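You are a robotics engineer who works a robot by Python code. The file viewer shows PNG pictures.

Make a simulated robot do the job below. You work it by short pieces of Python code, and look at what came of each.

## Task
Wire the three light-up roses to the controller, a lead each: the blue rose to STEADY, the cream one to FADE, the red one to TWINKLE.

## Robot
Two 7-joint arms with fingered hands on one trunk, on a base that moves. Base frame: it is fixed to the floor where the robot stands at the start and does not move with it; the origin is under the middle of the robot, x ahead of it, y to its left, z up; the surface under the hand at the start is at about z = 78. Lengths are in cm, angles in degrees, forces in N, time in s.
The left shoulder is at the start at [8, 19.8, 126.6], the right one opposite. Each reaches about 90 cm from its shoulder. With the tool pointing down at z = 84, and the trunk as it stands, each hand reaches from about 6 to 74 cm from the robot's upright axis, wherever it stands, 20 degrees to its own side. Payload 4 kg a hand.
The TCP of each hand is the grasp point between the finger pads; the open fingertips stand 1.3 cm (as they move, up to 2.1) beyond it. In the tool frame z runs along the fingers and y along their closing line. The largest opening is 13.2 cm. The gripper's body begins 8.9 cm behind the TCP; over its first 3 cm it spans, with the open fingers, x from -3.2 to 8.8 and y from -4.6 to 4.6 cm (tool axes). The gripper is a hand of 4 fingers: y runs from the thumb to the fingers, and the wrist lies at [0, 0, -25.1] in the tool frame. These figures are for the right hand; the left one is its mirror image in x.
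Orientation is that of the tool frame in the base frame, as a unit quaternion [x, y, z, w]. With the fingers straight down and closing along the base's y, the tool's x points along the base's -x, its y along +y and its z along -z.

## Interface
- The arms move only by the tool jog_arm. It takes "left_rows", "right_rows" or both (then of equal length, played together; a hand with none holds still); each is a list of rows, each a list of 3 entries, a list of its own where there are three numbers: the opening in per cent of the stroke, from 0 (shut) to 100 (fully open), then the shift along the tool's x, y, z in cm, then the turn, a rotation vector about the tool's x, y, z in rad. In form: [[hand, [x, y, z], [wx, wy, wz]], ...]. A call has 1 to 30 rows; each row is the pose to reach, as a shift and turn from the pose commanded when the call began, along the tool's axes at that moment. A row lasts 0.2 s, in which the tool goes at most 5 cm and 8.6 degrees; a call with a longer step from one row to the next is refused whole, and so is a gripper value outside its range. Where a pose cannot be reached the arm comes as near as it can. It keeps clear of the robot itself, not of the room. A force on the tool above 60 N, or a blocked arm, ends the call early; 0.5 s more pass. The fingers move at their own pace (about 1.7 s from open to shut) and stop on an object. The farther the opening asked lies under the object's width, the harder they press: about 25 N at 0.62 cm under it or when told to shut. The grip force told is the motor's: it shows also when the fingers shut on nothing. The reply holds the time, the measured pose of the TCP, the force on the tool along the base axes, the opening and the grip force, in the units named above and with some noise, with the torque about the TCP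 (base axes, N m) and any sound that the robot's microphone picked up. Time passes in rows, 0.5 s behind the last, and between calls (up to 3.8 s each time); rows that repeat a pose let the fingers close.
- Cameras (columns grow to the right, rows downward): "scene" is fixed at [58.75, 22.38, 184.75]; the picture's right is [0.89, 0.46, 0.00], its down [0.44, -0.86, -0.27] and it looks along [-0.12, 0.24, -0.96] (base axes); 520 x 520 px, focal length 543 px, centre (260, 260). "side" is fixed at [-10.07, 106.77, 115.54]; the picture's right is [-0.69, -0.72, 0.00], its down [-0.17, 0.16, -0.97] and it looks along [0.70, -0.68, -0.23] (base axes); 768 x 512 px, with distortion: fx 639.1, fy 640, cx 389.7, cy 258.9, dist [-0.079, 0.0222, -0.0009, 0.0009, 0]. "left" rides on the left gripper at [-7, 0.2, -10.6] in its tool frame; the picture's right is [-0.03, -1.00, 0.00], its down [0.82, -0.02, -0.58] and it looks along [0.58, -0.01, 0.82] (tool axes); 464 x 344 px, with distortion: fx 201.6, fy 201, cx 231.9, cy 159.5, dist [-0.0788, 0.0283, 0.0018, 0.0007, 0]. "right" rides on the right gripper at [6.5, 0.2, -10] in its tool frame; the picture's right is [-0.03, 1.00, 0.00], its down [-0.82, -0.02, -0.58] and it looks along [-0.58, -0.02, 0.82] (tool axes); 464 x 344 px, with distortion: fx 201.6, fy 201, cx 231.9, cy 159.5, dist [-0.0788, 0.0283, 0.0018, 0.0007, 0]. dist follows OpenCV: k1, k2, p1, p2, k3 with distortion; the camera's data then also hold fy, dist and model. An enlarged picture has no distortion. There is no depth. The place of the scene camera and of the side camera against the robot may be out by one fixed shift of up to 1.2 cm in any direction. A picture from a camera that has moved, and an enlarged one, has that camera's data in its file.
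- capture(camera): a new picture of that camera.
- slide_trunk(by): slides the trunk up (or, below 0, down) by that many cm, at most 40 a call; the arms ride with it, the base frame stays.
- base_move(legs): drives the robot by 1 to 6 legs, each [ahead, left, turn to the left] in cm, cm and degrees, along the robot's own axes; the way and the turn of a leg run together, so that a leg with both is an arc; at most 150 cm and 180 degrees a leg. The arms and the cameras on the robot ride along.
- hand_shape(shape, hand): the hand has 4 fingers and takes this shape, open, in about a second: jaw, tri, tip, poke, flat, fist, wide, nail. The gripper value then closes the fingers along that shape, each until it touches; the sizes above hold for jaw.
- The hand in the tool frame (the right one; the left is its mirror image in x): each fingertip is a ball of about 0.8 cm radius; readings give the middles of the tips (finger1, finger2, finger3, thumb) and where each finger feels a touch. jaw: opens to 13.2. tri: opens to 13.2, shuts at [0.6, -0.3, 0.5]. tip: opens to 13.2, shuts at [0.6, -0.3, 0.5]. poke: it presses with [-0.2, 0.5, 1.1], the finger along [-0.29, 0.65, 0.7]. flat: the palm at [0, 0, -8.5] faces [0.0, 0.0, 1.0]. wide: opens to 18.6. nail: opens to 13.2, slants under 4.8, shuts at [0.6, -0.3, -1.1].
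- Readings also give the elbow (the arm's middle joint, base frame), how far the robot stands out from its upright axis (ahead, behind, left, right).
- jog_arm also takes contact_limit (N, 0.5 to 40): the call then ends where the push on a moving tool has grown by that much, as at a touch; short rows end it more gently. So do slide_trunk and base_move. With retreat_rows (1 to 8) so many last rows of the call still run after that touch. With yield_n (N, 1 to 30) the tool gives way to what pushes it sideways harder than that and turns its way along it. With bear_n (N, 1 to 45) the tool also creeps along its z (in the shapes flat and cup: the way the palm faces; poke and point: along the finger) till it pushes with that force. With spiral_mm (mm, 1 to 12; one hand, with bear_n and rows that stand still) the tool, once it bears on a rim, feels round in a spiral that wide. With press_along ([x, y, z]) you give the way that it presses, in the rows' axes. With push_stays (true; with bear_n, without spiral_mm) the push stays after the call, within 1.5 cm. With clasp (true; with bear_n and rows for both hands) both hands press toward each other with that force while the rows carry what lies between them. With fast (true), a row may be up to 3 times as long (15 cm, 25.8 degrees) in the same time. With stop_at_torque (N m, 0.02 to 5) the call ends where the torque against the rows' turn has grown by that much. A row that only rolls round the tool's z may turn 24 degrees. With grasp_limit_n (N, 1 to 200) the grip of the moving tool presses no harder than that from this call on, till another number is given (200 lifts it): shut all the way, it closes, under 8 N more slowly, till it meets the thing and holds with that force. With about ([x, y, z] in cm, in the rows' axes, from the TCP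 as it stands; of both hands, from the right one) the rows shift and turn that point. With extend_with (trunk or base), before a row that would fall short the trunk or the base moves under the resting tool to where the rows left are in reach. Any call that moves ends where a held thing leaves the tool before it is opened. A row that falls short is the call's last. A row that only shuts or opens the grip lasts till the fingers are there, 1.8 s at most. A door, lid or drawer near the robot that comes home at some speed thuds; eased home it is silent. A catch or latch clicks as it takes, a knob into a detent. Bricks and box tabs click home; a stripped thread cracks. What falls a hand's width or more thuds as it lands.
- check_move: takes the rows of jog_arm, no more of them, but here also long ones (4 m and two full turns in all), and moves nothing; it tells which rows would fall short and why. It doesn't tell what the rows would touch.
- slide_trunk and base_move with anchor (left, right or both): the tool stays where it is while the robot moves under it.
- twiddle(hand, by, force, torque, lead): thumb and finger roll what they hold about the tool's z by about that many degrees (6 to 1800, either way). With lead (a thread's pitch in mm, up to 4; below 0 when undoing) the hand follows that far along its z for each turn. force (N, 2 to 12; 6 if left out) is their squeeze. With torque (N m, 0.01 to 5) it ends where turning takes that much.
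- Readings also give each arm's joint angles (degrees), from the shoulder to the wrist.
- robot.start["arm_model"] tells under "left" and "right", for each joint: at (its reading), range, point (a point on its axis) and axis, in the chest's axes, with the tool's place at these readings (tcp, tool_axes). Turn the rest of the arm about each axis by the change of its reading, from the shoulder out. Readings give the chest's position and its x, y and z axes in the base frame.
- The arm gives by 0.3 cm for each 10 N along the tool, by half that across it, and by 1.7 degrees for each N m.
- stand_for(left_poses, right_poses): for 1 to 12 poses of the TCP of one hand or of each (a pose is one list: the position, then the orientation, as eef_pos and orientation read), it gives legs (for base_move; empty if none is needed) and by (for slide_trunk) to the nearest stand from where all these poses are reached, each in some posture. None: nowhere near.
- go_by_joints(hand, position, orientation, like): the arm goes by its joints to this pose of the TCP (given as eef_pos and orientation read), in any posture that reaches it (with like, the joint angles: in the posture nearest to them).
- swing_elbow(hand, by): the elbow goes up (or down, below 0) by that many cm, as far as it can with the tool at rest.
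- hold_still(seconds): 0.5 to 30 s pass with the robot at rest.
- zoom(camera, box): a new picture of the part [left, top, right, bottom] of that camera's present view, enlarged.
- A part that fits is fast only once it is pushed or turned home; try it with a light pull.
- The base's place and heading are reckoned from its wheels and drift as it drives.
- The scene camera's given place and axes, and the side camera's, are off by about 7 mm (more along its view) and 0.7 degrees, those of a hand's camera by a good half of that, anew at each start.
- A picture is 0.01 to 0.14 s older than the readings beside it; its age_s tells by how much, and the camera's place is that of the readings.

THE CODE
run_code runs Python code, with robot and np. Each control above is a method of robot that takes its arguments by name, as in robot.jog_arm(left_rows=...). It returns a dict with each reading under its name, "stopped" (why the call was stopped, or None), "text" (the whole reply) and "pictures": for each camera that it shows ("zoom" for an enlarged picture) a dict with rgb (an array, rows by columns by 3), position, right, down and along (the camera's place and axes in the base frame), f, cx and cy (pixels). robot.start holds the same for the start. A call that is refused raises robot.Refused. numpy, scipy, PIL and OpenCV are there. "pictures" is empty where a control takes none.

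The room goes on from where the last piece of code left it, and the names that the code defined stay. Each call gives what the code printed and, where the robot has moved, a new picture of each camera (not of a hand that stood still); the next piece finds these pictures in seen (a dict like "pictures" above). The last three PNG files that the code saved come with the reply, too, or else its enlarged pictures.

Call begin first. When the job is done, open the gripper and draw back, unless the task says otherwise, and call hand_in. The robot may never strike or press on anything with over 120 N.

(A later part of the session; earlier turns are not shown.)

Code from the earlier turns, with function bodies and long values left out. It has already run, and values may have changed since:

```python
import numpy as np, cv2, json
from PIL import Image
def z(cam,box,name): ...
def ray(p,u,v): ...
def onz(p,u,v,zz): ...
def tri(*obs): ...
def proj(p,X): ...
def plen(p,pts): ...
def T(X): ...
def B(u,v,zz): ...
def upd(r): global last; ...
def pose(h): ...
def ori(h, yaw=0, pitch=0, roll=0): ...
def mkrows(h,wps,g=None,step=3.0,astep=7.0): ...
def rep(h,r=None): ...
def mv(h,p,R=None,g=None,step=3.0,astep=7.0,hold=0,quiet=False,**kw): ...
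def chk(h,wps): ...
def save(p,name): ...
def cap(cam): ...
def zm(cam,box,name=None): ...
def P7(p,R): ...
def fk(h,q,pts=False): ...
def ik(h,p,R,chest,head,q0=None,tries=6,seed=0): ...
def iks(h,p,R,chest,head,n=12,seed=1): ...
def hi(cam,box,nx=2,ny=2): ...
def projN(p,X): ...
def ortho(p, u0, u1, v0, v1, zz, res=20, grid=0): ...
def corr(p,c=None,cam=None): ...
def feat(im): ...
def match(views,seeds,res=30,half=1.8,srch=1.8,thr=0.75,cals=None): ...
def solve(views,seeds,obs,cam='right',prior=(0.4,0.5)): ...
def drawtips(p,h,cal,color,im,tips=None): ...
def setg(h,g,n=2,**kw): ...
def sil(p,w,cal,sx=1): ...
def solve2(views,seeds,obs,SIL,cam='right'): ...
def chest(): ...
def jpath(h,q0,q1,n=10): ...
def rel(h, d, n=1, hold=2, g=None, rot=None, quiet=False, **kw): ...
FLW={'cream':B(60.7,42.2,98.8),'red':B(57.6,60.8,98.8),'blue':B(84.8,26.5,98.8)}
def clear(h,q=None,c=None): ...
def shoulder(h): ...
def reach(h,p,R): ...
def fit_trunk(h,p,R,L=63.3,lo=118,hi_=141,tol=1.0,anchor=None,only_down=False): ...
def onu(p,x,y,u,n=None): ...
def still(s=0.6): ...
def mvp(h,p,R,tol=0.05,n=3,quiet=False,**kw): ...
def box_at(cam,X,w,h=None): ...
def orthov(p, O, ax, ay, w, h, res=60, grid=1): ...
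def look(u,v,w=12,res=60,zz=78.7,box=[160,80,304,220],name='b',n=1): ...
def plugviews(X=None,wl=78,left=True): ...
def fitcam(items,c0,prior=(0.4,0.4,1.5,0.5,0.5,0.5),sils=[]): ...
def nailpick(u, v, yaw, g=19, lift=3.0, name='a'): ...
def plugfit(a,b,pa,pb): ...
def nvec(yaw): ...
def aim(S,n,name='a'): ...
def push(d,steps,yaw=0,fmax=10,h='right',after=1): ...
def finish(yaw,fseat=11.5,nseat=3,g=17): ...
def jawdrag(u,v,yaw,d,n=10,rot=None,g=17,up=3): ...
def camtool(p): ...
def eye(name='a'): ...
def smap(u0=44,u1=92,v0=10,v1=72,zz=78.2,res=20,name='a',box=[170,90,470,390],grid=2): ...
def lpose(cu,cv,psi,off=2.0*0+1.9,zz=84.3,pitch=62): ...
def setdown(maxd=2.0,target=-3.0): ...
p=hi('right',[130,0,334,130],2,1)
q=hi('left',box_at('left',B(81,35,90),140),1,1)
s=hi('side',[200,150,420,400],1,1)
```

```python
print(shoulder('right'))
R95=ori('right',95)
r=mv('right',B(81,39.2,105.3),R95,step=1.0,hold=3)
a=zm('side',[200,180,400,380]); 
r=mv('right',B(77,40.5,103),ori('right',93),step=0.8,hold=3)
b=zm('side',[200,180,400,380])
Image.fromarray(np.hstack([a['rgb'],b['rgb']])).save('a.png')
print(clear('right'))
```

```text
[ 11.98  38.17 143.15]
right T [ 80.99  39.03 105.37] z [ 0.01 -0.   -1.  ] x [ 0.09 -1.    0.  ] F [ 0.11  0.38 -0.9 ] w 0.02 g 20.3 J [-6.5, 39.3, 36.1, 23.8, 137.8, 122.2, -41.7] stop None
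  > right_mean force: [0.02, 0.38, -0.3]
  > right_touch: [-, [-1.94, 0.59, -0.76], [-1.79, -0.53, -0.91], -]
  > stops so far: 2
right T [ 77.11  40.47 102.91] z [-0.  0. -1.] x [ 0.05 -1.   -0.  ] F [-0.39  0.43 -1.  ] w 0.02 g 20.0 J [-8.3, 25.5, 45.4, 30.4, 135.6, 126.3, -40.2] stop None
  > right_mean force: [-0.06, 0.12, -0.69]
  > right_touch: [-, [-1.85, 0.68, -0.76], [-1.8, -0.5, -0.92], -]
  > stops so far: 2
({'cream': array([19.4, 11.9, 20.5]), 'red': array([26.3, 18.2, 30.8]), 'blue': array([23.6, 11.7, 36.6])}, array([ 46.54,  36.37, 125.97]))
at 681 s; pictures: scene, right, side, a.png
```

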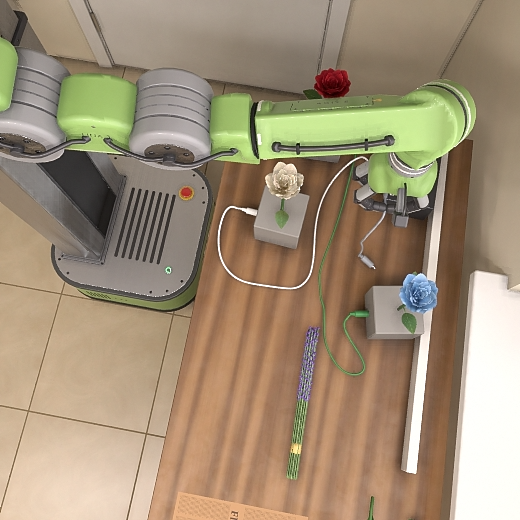

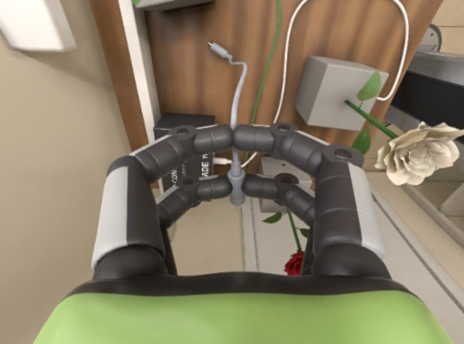

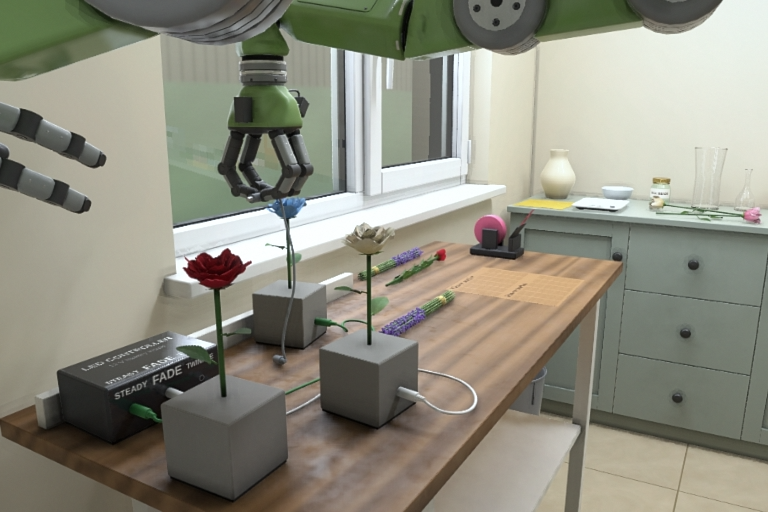

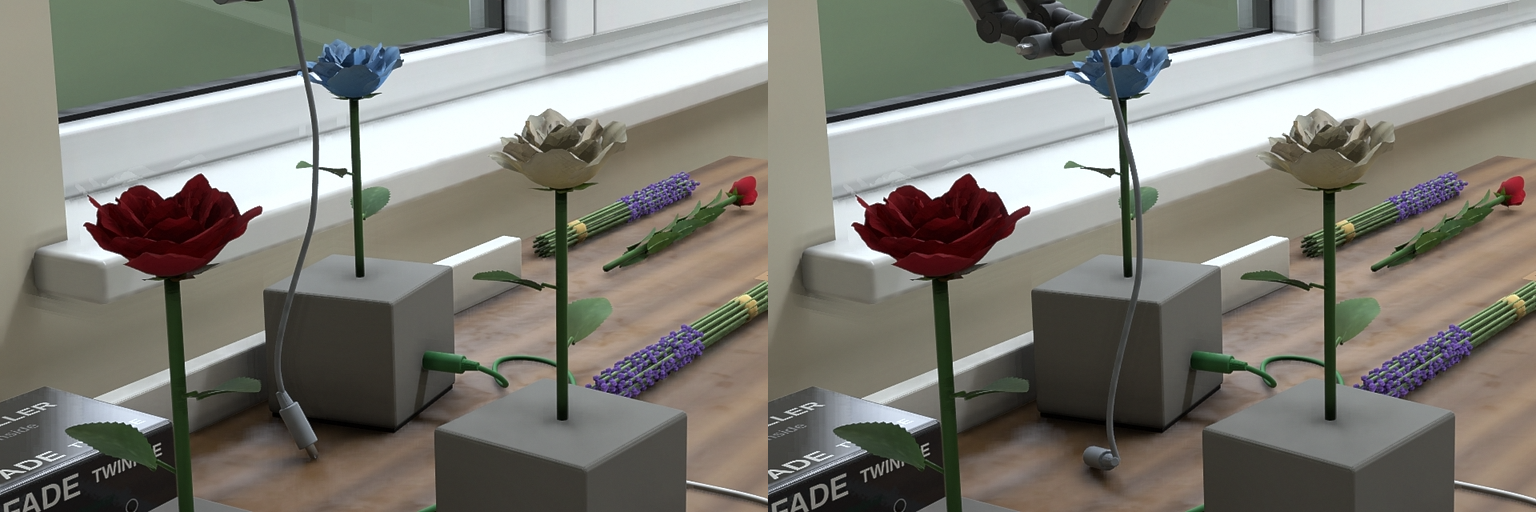

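```python
R90=ori('right',90)
r=mv('right',B(73.5,46.5,95),R90,step=1.2,hold=1)
print(clear('right'))
r=mv('right',B(71,50,88),R90,step=1.0,hold=3,contact_limit=4)
print(clear('right'))
p=hi('right',[120,20,344,240],2,2); save(p,'a')
b=zm('side',[150,220,450,480],'b')
```

```text
right T [73.24 46.53 94.94] z [ 0.  0. -1.] x [ 0. -1. -0.] F [-0.24 -0.45 -0.3 ] w 0.02 g 19.7 J [-15.4, 19.2, 38.1, 37.6, 141.2, 116.4, -24.3] stop None
  > right_touch: [-, [-1.89, 0.6, -0.73], [-1.77, -0.52, -0.87], -]
  > stops so far: 2
({'cream': array([13.2,  4.9, 17.6]), 'red': array([16.9,  8.6, 28.2]), 'blue': array([20.9, 14.7, 37.3])}, array([ 43.33,  38.66, 121.31]))
right T [71.05 50.01 88.04] z [ 0.  0. -1.] x [ 0. -1. -0.] F [-0.73  0.01 -0.6 ] w 0.02 g 20.1 J [-19.7, 21.2, 27.6, 37.2, 147.7, 103.6, -13.5] stop None
  > right_mean force: [0.08, 0.16, -0.01]
  > right_touch: [-, [-1.94, 0.62, -0.8], [-1.82, -0.43, -0.93], -]
  > stops so far: 2
({'cream': array([ 7.6,  4.1, 16.4]), 'red': array([ 9. ,  4.1, 26.8]), 'blue': array([20.2, 18.5, 37.7])}, array([ 42.31,  40.16, 119.21]))
at 689 s; pictures: scene, right, side, a.png, b.png
```

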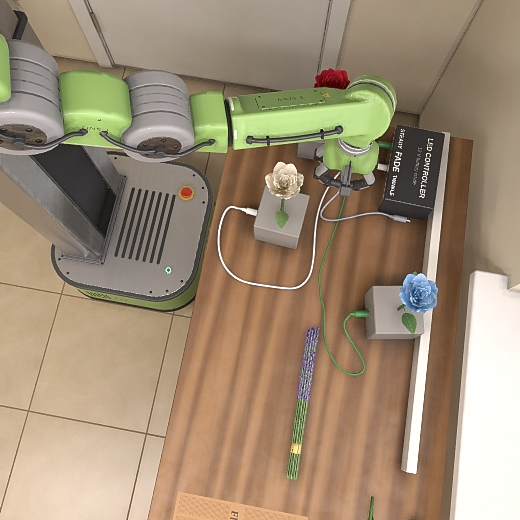

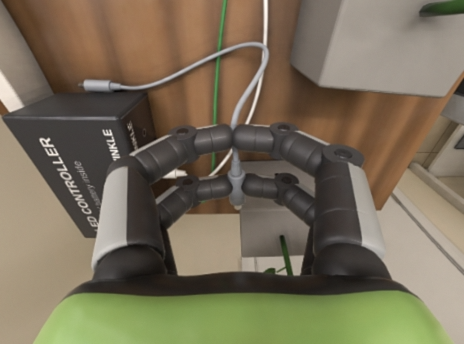

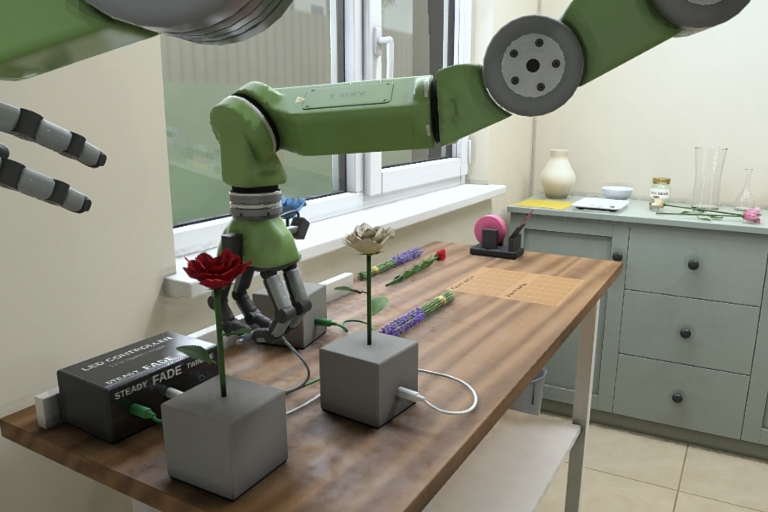

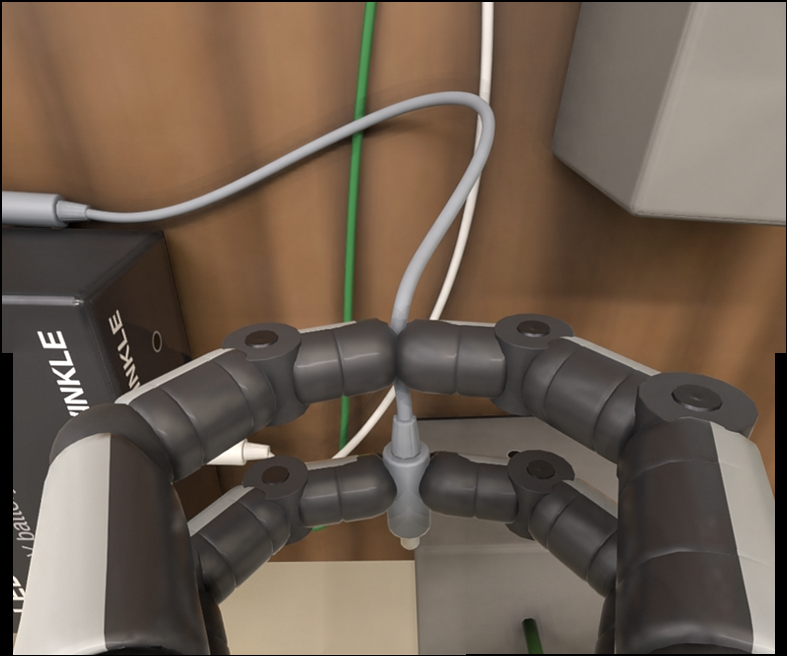

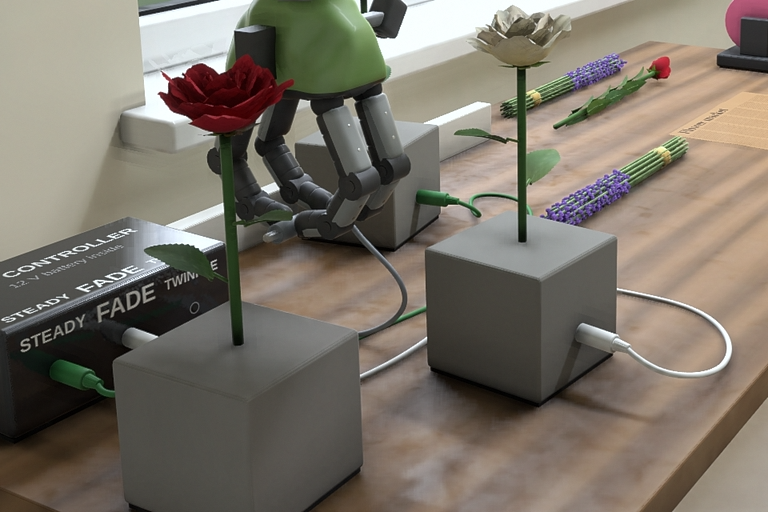

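```python
r=mv('right',B(68,50.8,85),R90,step=0.6,hold=3,contact_limit=3)
print(clear('right'))
p=hi('right',[140,60,324,240],2,2); save(p,'a')
b=zm('side',[150,150,450,430],'b')
c=hi('left',box_at('left',B(66,52,88),200),1,1); save(c,'c')
```

```text
right T [68.07 51.   85.  ] z [-0.  0. -1.] x [ 0. -1. -0.] F [ 0.2   0.67 -0.1 ] w 0.02 g 20.7 J [-22.0, 16.3, 27.1, 40.4, 148.9, 100.8, -10.0] stop None
  > right_mean force: [-0.28, 0.23, -0.05]
  > right_touch: [-, [-1.89, 0.6, -0.84], [-1.84, -0.5, -0.94], -]
  > stops so far: 2
({'cream': array([ 4.8,  2.6, 16.6]), 'red': array([ 5.5,  2.3, 27.4]), 'blue': array([21.2, 21. , 39.1])}, array([ 39.96,  40.15, 117.37]))
at 691 s; pictures: scene, right, side, a.png, b.png, c.png
```

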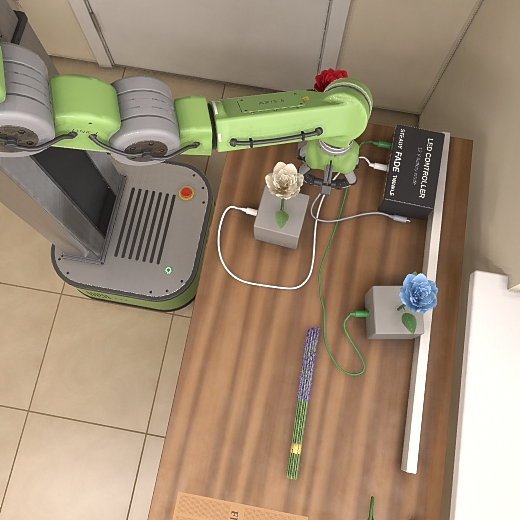

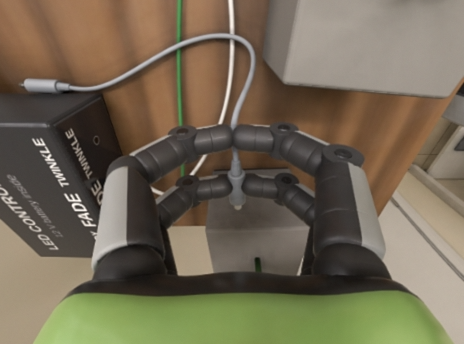

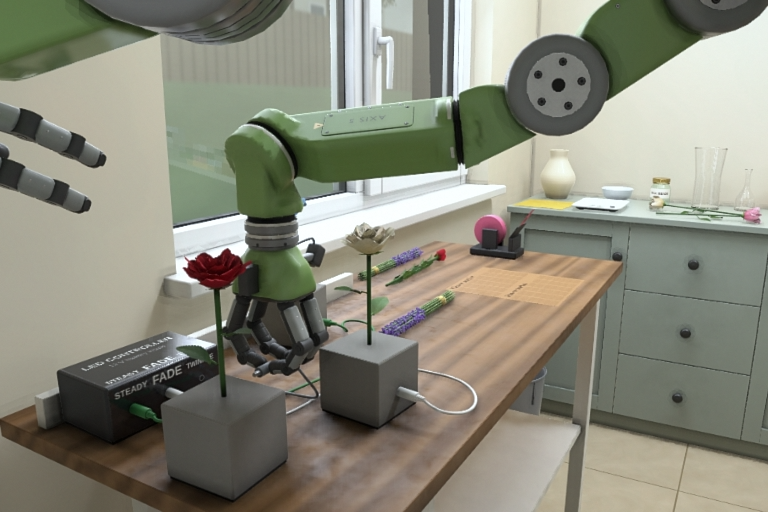

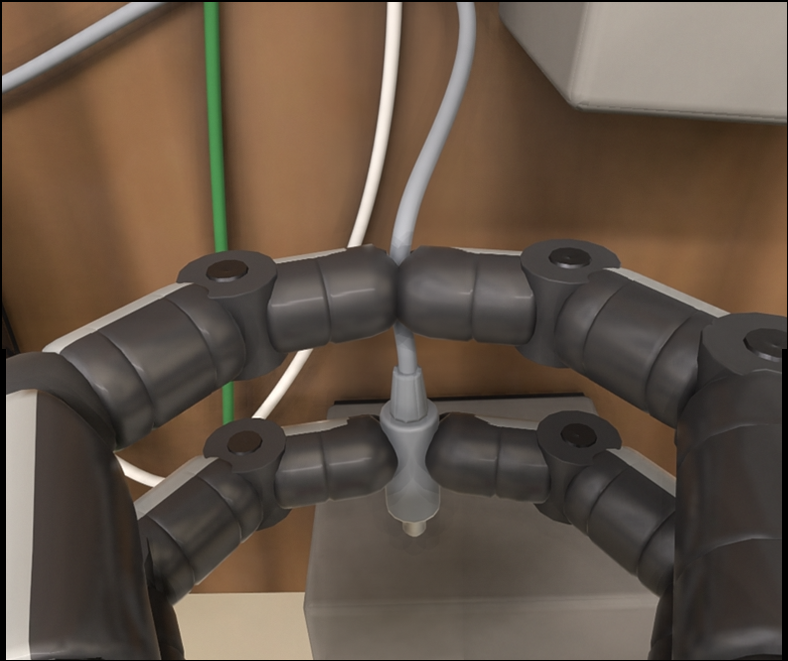

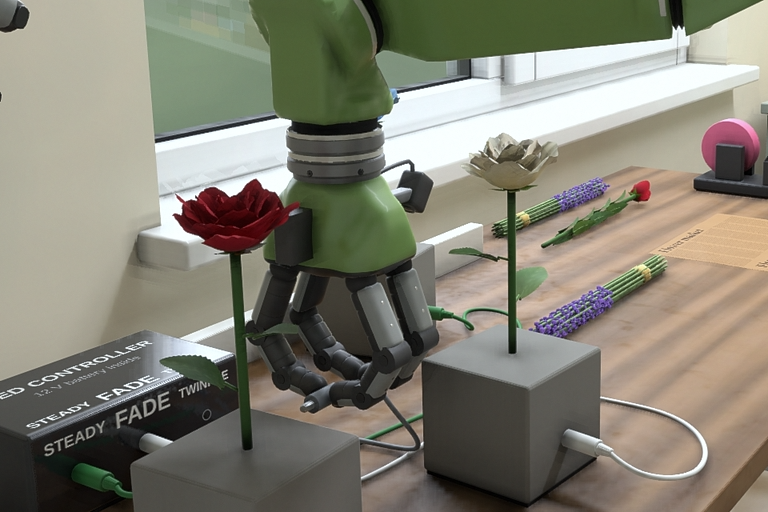

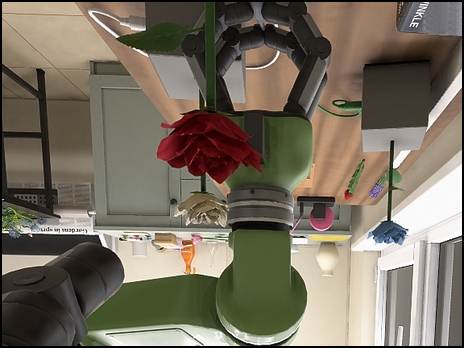

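```python
r=mv('right',B(66.3,51.8,82.3),R90,step=0.5,hold=2,contact_limit=3)
r=mvp('right',B(66.1,51.8,80.6),R90,contact_limit=3)
print(clear('right'))
p=hi('right',[190,130,284,240],1,1); save(p,'a')
b=zm('side',[180,170,420,430],'b')
A=corr(p); print(projN(A,B(66.1,57.5,81.4)), projN(A,pose('right')[0]+pose('right')[1].apply([-4.1,0,-0.9])))
q=hi('right',[150,150,324,300],1,1); save(q,'c')
```

```text
right T [66.3  51.81 82.41] z [-0. -0. -1.] x [-0. -1.  0.] F [ 0.28  0.23 -0.3 ] w 0.02 g 20.0 J [-23.5, 15.9, 24.0, 40.3, 151.0, 96.0, -6.3] stop None
  > right_mean force: [-0.33, 0.22, -0.05]
  > right_touch: [-, [-1.93, 0.64, -0.71], [-1.8, -0.46, -0.84], -]
  > stops so far: 2
right T [65.95 51.8  80.45] z [-0. -0. -1.] x [ 0. -1.  0.] F [1.07 0.1  0.2 ] w 0.02 g 19.9 J [-23.8, 18.1, 20.5, 38.2, 152.6, 91.9, -4.3] stop None
  > right_mean force: [0.37, 0.02, -0.15]
  > right_touch: [-, [-1.99, 0.6, -0.87], [-1.76, -0.54, -0.88], -]
  > stops so far: 2
({'cream': array([ 1.3,  2.3, 16.3]), 'red': array([ 1.5,  1.3, 27.1]), 'blue': array([21.8, 22.8, 39.4])}, array([ 39.39,  40.57, 116.37]))
[236.   267.13] [241.13 227.33]
at 698 s; pictures: scene, right, side, a.png, b.png, c.png
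```

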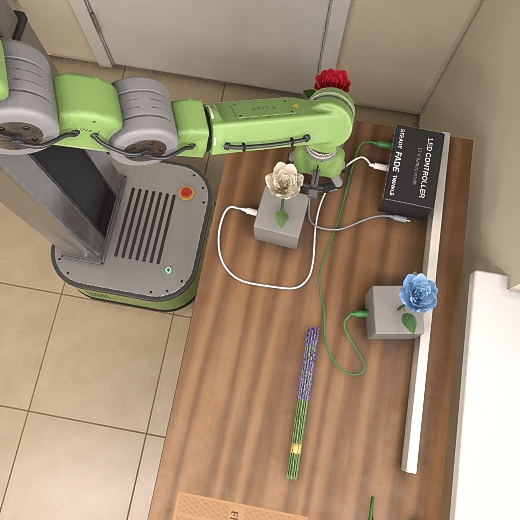

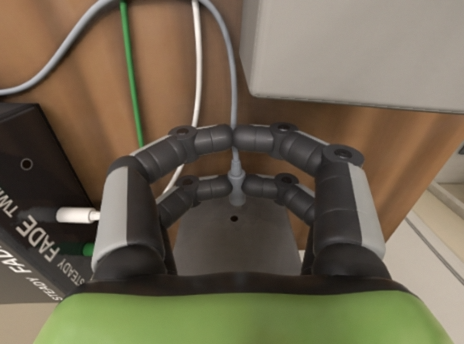

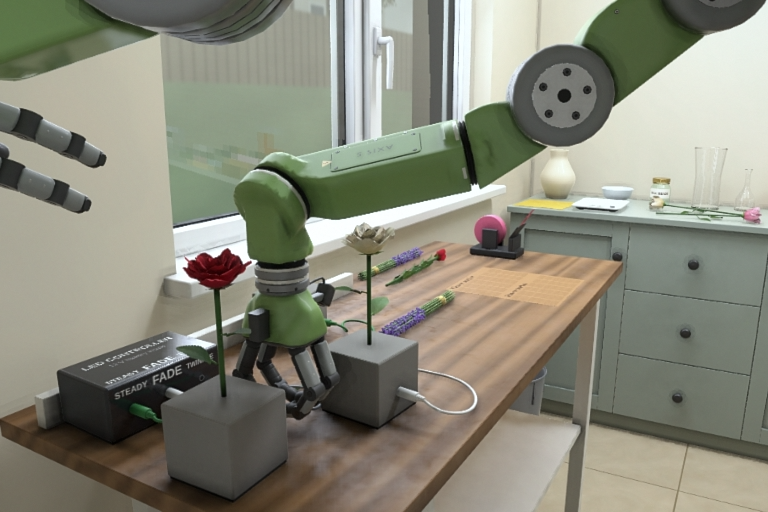

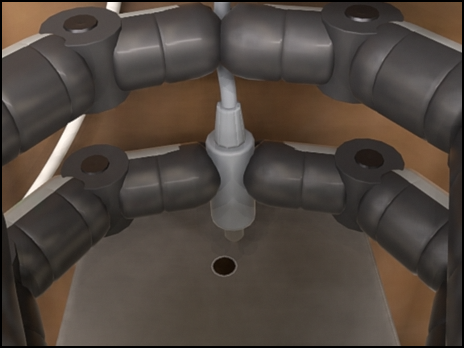

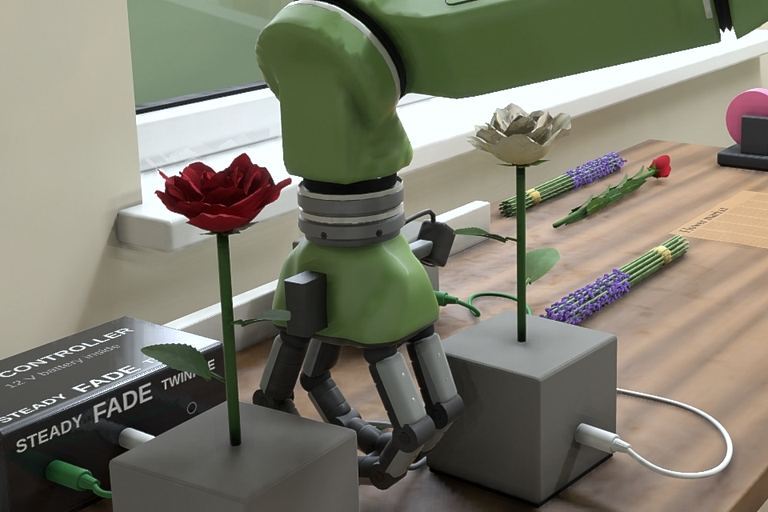

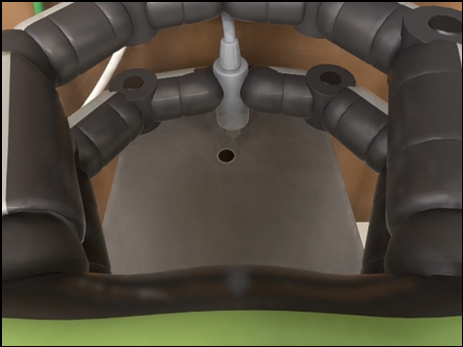

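```python
still(0.5)
p=hi('right',[205,145,270,240],1,2); save(p,'a'); A=corr(p); print(p['rgb'].shape, T(p['pose'][0]))
im=ortho(A,63.5,69.5,52,60,81.35,110,0); Image.fromarray(im).save('b.png')
```

```text
(654, 466, 3) [65.96 51.81 80.44]
at 698 s; pictures: scene, side, a.png, b.png
```

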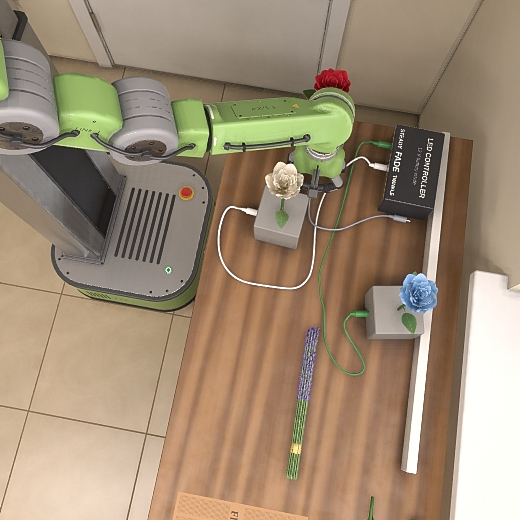

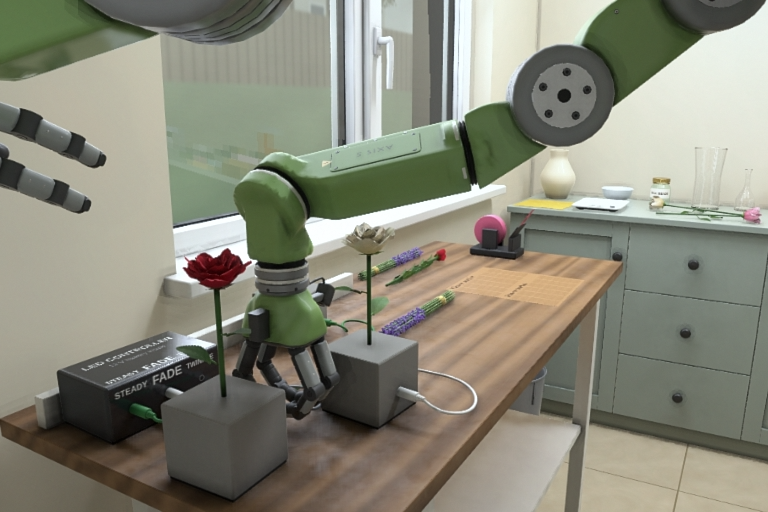

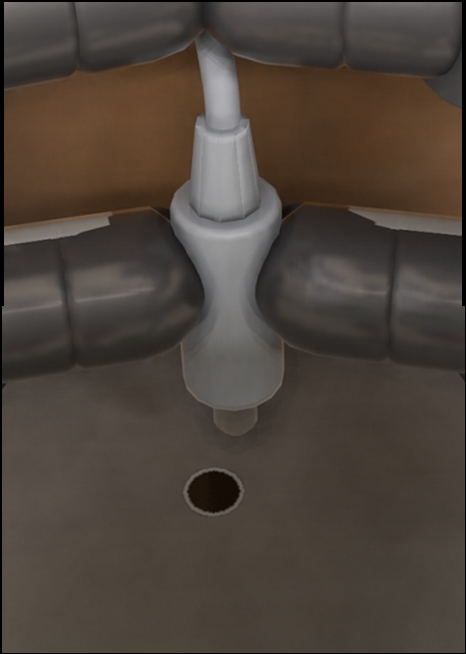

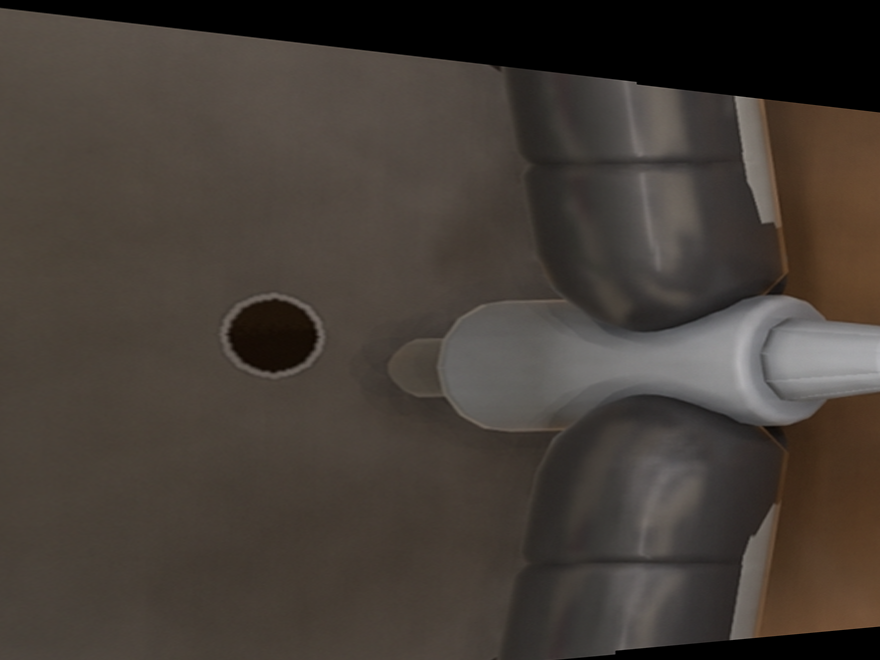

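```python
r=rel('right',[0.29,0.85,0],4,3)
def eyeo(u0,v0,zz=81.35,name='b',w=3,res=150):
    p=hi('right',[205,160,270,230],1,1); A=corr(p)
    im=ortho(A,u0-w/2,u0+w/2,v0-w*0.8,v0+w*0.8,zz,res,0); 
    if name: Image.fromarray(im).save(name+'.png')
    return p,im
p,im=eyeo(66.45,57.0); eye('a');
```

```text
right T [66.37 52.61 80.59] z [-0. -0. -1.] x [ 0. -1.  0.] F [ 0.25  0.13 -0.3 ] w 0.02 g 20.2 J [-24.5, 20.0, 19.3, 36.9, 152.9, 91.1, -3.3] stop None
  > right_mean force: [0.42, -0.04, -0.24]
  > right_touch: [-, [-1.85, 0.51, -0.83], [-1.87, -0.44, -0.89], -]
  > stops so far: 2
at 700 s; pictures: scene, right, side, b.png, a.png
```

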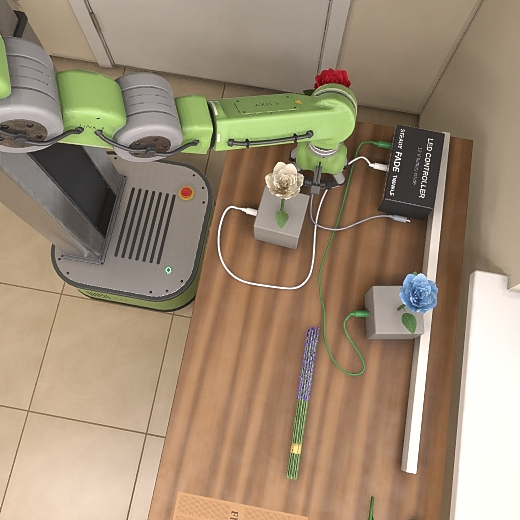

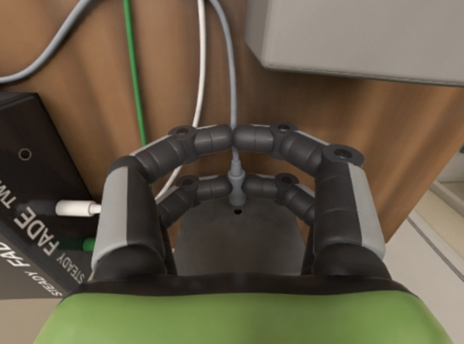

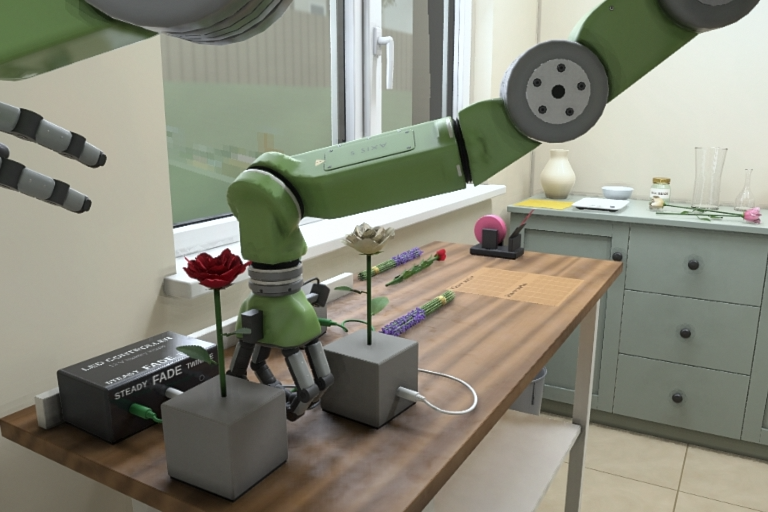

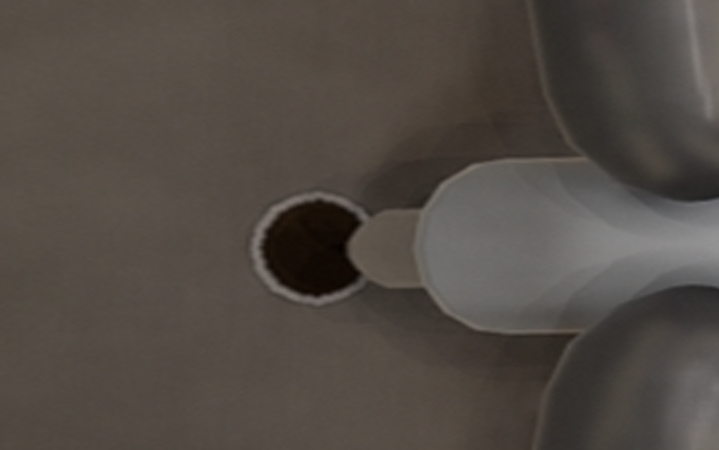

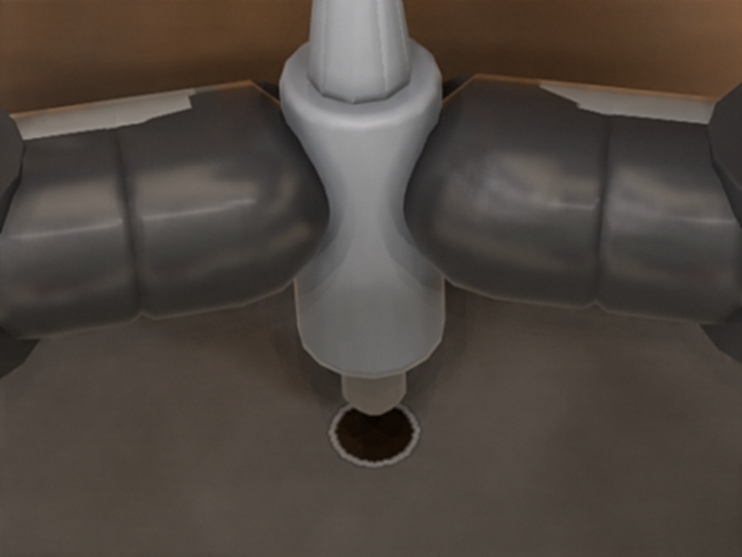

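```python
ims=[]
for i in range(5):
    r=rel('right',[0,0.15,0],1,3,quiet=True); F=T(r['right_mean force']); print(T(pose('right')[0]),F)
    ims.append(eye(None)[250:520,230:520])
    if F[1]<-0.9: break
Image.fromarray(np.hstack(ims)).save('a.png')
```

```text
[66.34 52.67 80.64] [-0.08 -0.29  0.2 ]
[66.16 52.82 80.64] [-0.13  0.06 -0.23]
[66.3  52.99 80.52] [ 1.17 -0.84 -0.3 ]
[66.33 53.19 80.6 ] [ 0.64 -2.25 -0.41]
at 704 s; pictures: scene, right, side, a.png
```

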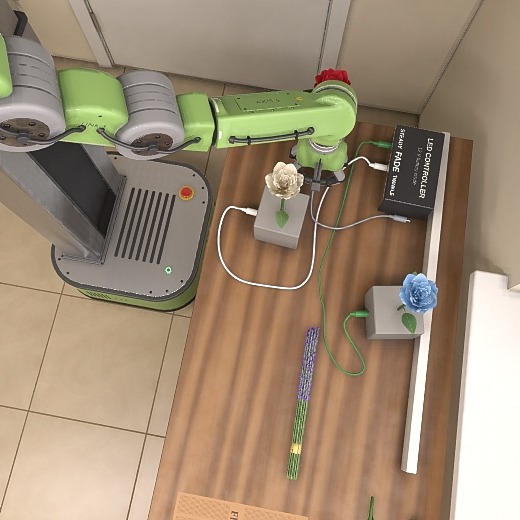

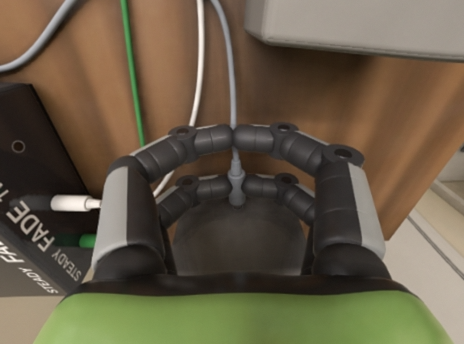

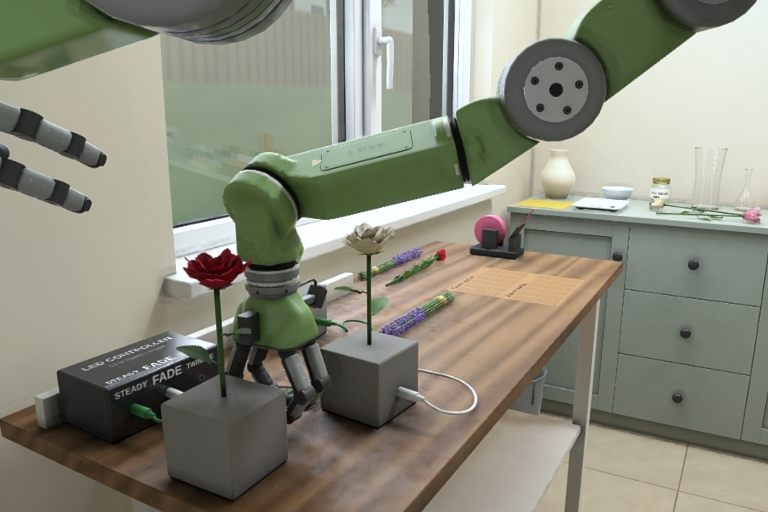

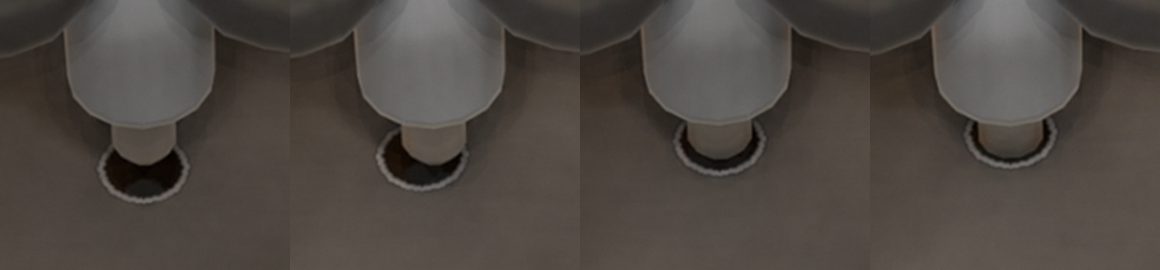

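```python
s=push(0.2,3,90,7.5); eye('a')
```

```text
0 [66.24 53.21 80.64] F [ 0.75 -4.5   0.04] g 20.6 ['stops so far: 2'] 
1 [66.27 53.45 80.59] F [-0.37 -7.73  0.25] g 20.2 ['stops so far: 2']
at 706 s; pictures: scene, side, a.png
```

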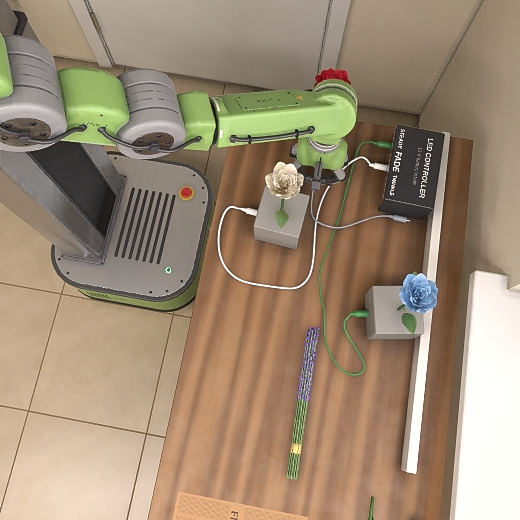

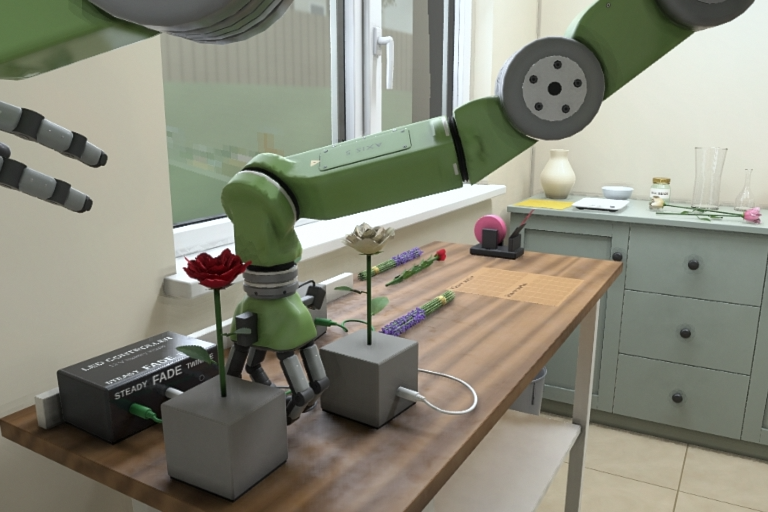

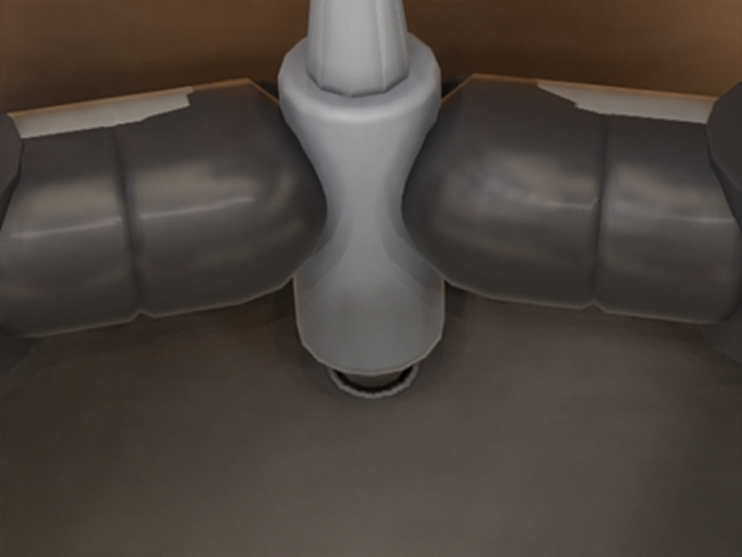

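```python
b0=zm('side',[140,340,340,500])
s=push(0.2,5,90,12.0,after=0); eye('a')
b1=zm('side',[140,340,340,500]); Image.fromarray(np.hstack([b0['rgb'],b1['rgb']])).save('b.png')
```

```text
0 [66.42 53.7  80.52] F [ -1.25 -10.15   0.85] g 19.9 ['stops so far: 2'] 
1 [66.42 54.08 80.51] F [-0.95 -7.76  1.04] g 20.1 ['heard: snap', 'stops so far: 2']
at 708 s; pictures: scene, right, side, a.png, b.png
```

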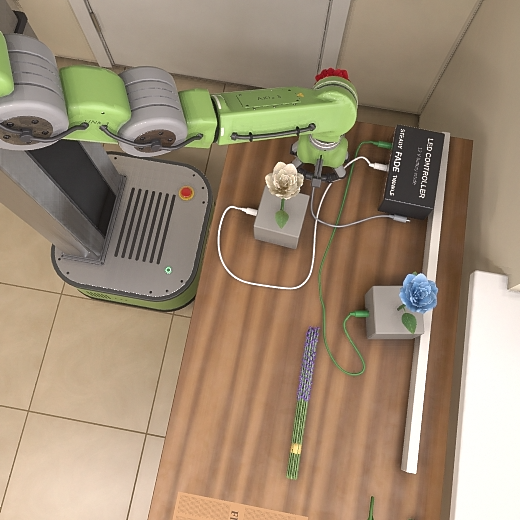

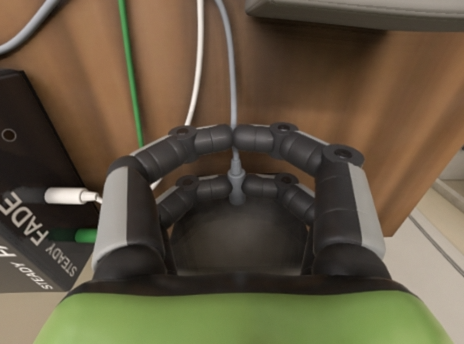

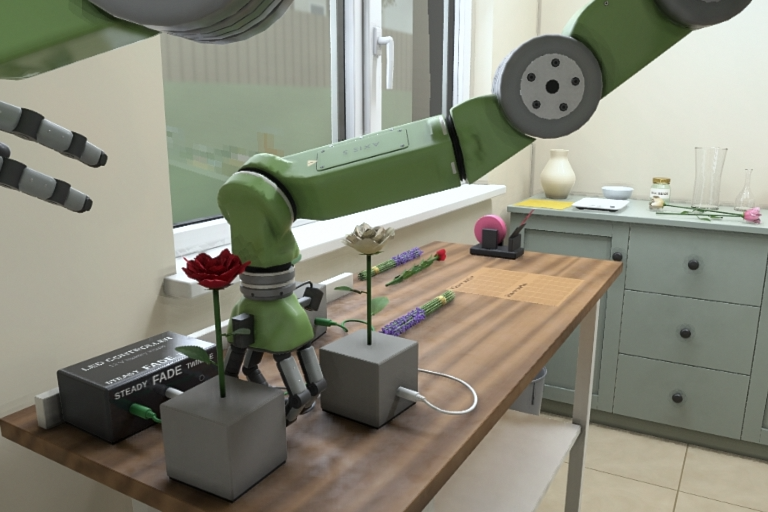

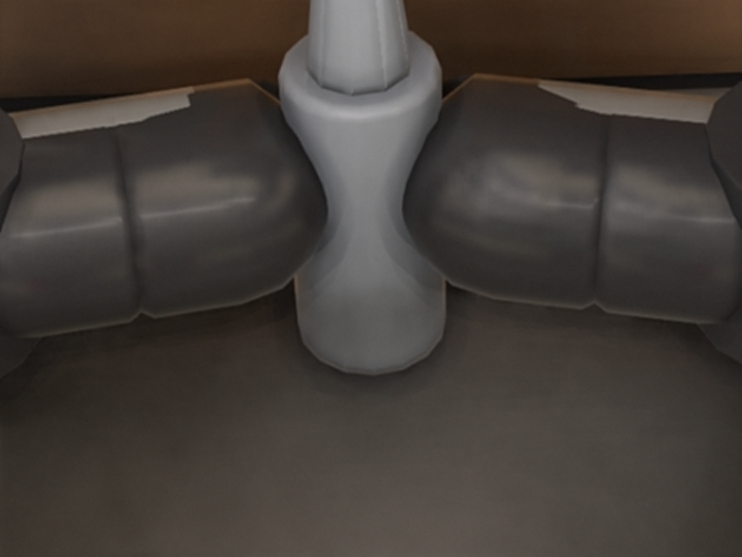

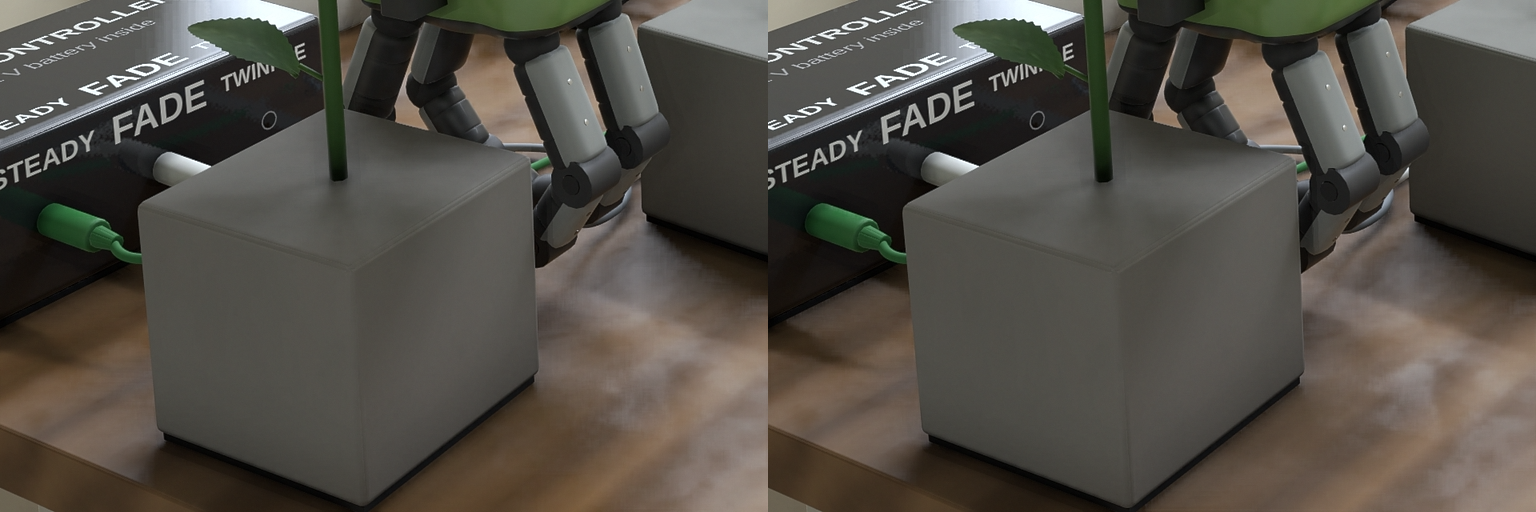

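```python
finish(90,fseat=9.5,nseat=1,g=17); eye('a')
```

```text
seat [66.36 54.14 80.51] [-1.19 -8.15  1.64]
pull [66.35 54.13 80.53] [-0.9  -4.92  0.64] []
pull [66.37 54.13 80.52] [-1.61 -2.85  1.67] []
pull [66.36 54.05 80.57] [-1.16  2.07 -0.07] []
right T [66.24 53.93 80.6 ] z [-0. -0. -1.] x [-0. -1.  0.] F [ 0.75 -0.64 -0.4 ] w 2.32 g 0.1 J [-26.1, 22.3, 17.6, 35.4, 153.4, 89.9, -1.3] stop None
  > right_mean force: [0.17, 0.44, 0.31]
  > stops so far: 2
at 714 s; pictures: scene, right, side, a.png
```

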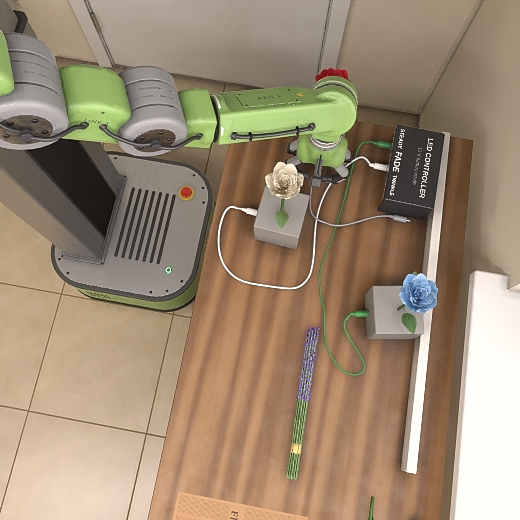

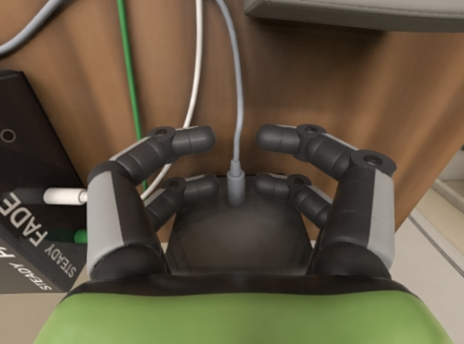

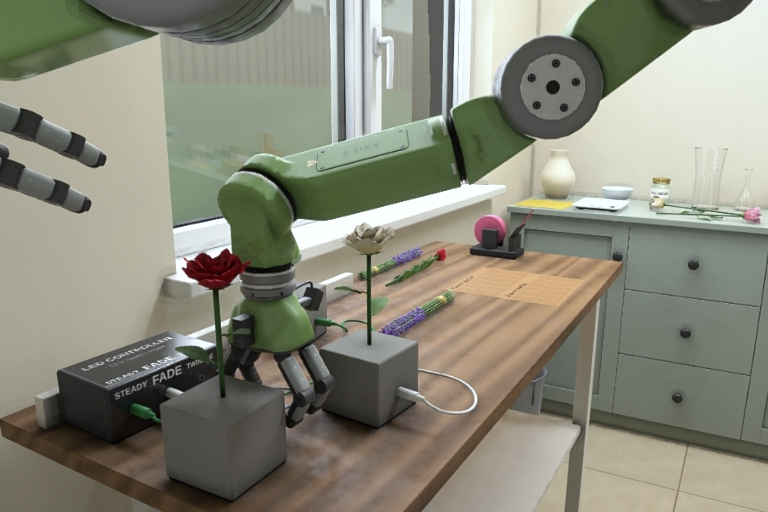

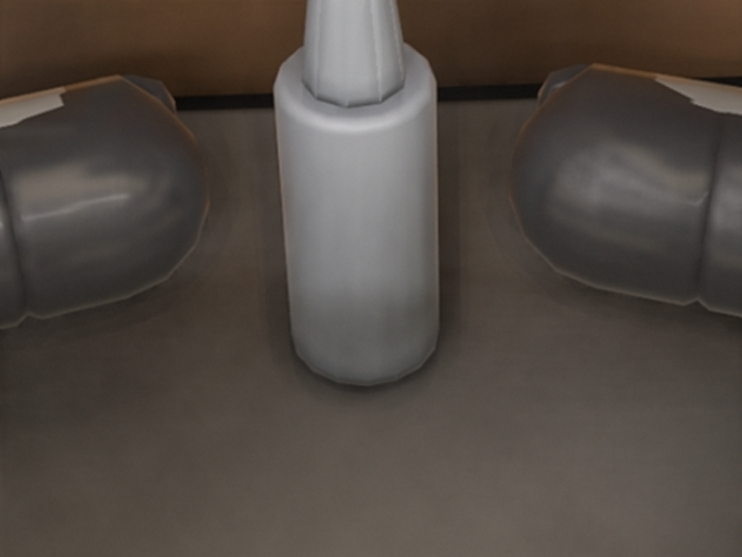

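```python
r=rel('right',[0,-1.8,2.2],5,1,contact_limit=3)
r=mv('right',B(68.5,50.8,86),R90,step=0.7,hold=1,contact_limit=3)
r=mv('right',B(73,48,93),R90,step=1.0,hold=1,contact_limit=3)
r=mv('right',B(76,45,97),ori('right',45),step=1.0,astep=5,hold=1)
print(clear('right'))
r=mv('right',B(77,43,97),ori('right',0),step=1.0,astep=5,hold=3)
print(clear('right'))
p=hi('right',[120,0,344,240],2,2); save(p,'a')
im=ortho(corr(p),66,90,36,60,78.6,36,2); Image.fromarray(im).save('b.png')
```

```text
right T [66.32 52.2  82.78] z [-0. -0. -1.] x [-0. -1.  0.] F [-0.47 -0.17 -0.1 ] w 2.32 g 0.1 J [-24.0, 16.2, 24.0, 40.3, 150.6, 96.7, -6.2] stop None
  > stops so far: 2
right T [68.36 50.76 85.91] z [-0. -0. -1.] x [-0. -1.  0.] F [-0.88 -0.15 -0.8 ] w 2.32 g 0.1 J [-21.5, 16.5, 27.8, 40.7, 147.9, 102.7, -11.3] stop None
  > stops so far: 2
right T [73.29 47.93 92.92] z [-0. -0. -1.] x [-0. -1.  0.] F [ 1.   -0.51  0.3 ] w 2.32 g 0.1 J [-17.0, 21.8, 32.6, 37.8, 143.2, 112.3, -20.6] stop None
  > stops so far: 2
right T [75.95 44.91 97.08] z [ 0.  0. -1.] x [-0.71 -0.71 -0.  ] F [-0.17  0.47  0.1 ] w 2.32 g 0.1 J [-13.1, 26.8, 30.5, 40.1, 139.5, 119.7, 16.6] stop None
  > stops so far: 2
({'cream': array([14.7,  7.7, 17.1]), 'red': array([19.6, 11.7, 27.7]), 'blue': array([20.7, 12.6, 35.7])}, array([ 45.64,  38.28, 122.06]))
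right T [76.89 43.24 97.14] z [ 0.  0. -1.] x [-1.  0. -0.] F [-0.89  0.16 -0.1 ] w 2.32 g 0.1 J [-11.1, 30.9, 23.8, 42.9, 138.9, 120.4, 59.1] stop None
  > right_mean force: [0.08, -0.09, -0.26]
  > stops so far: 2
({'cream': array([14.6,  8.5, 16.7]), 'red': array([20.6, 13.6, 27.5]), 'blue': array([19.5, 10.6, 34.7])}, array([ 46.55,  37.61, 121.91]))
at 726 s; pictures: scene, right, side, a.png, b.png
```

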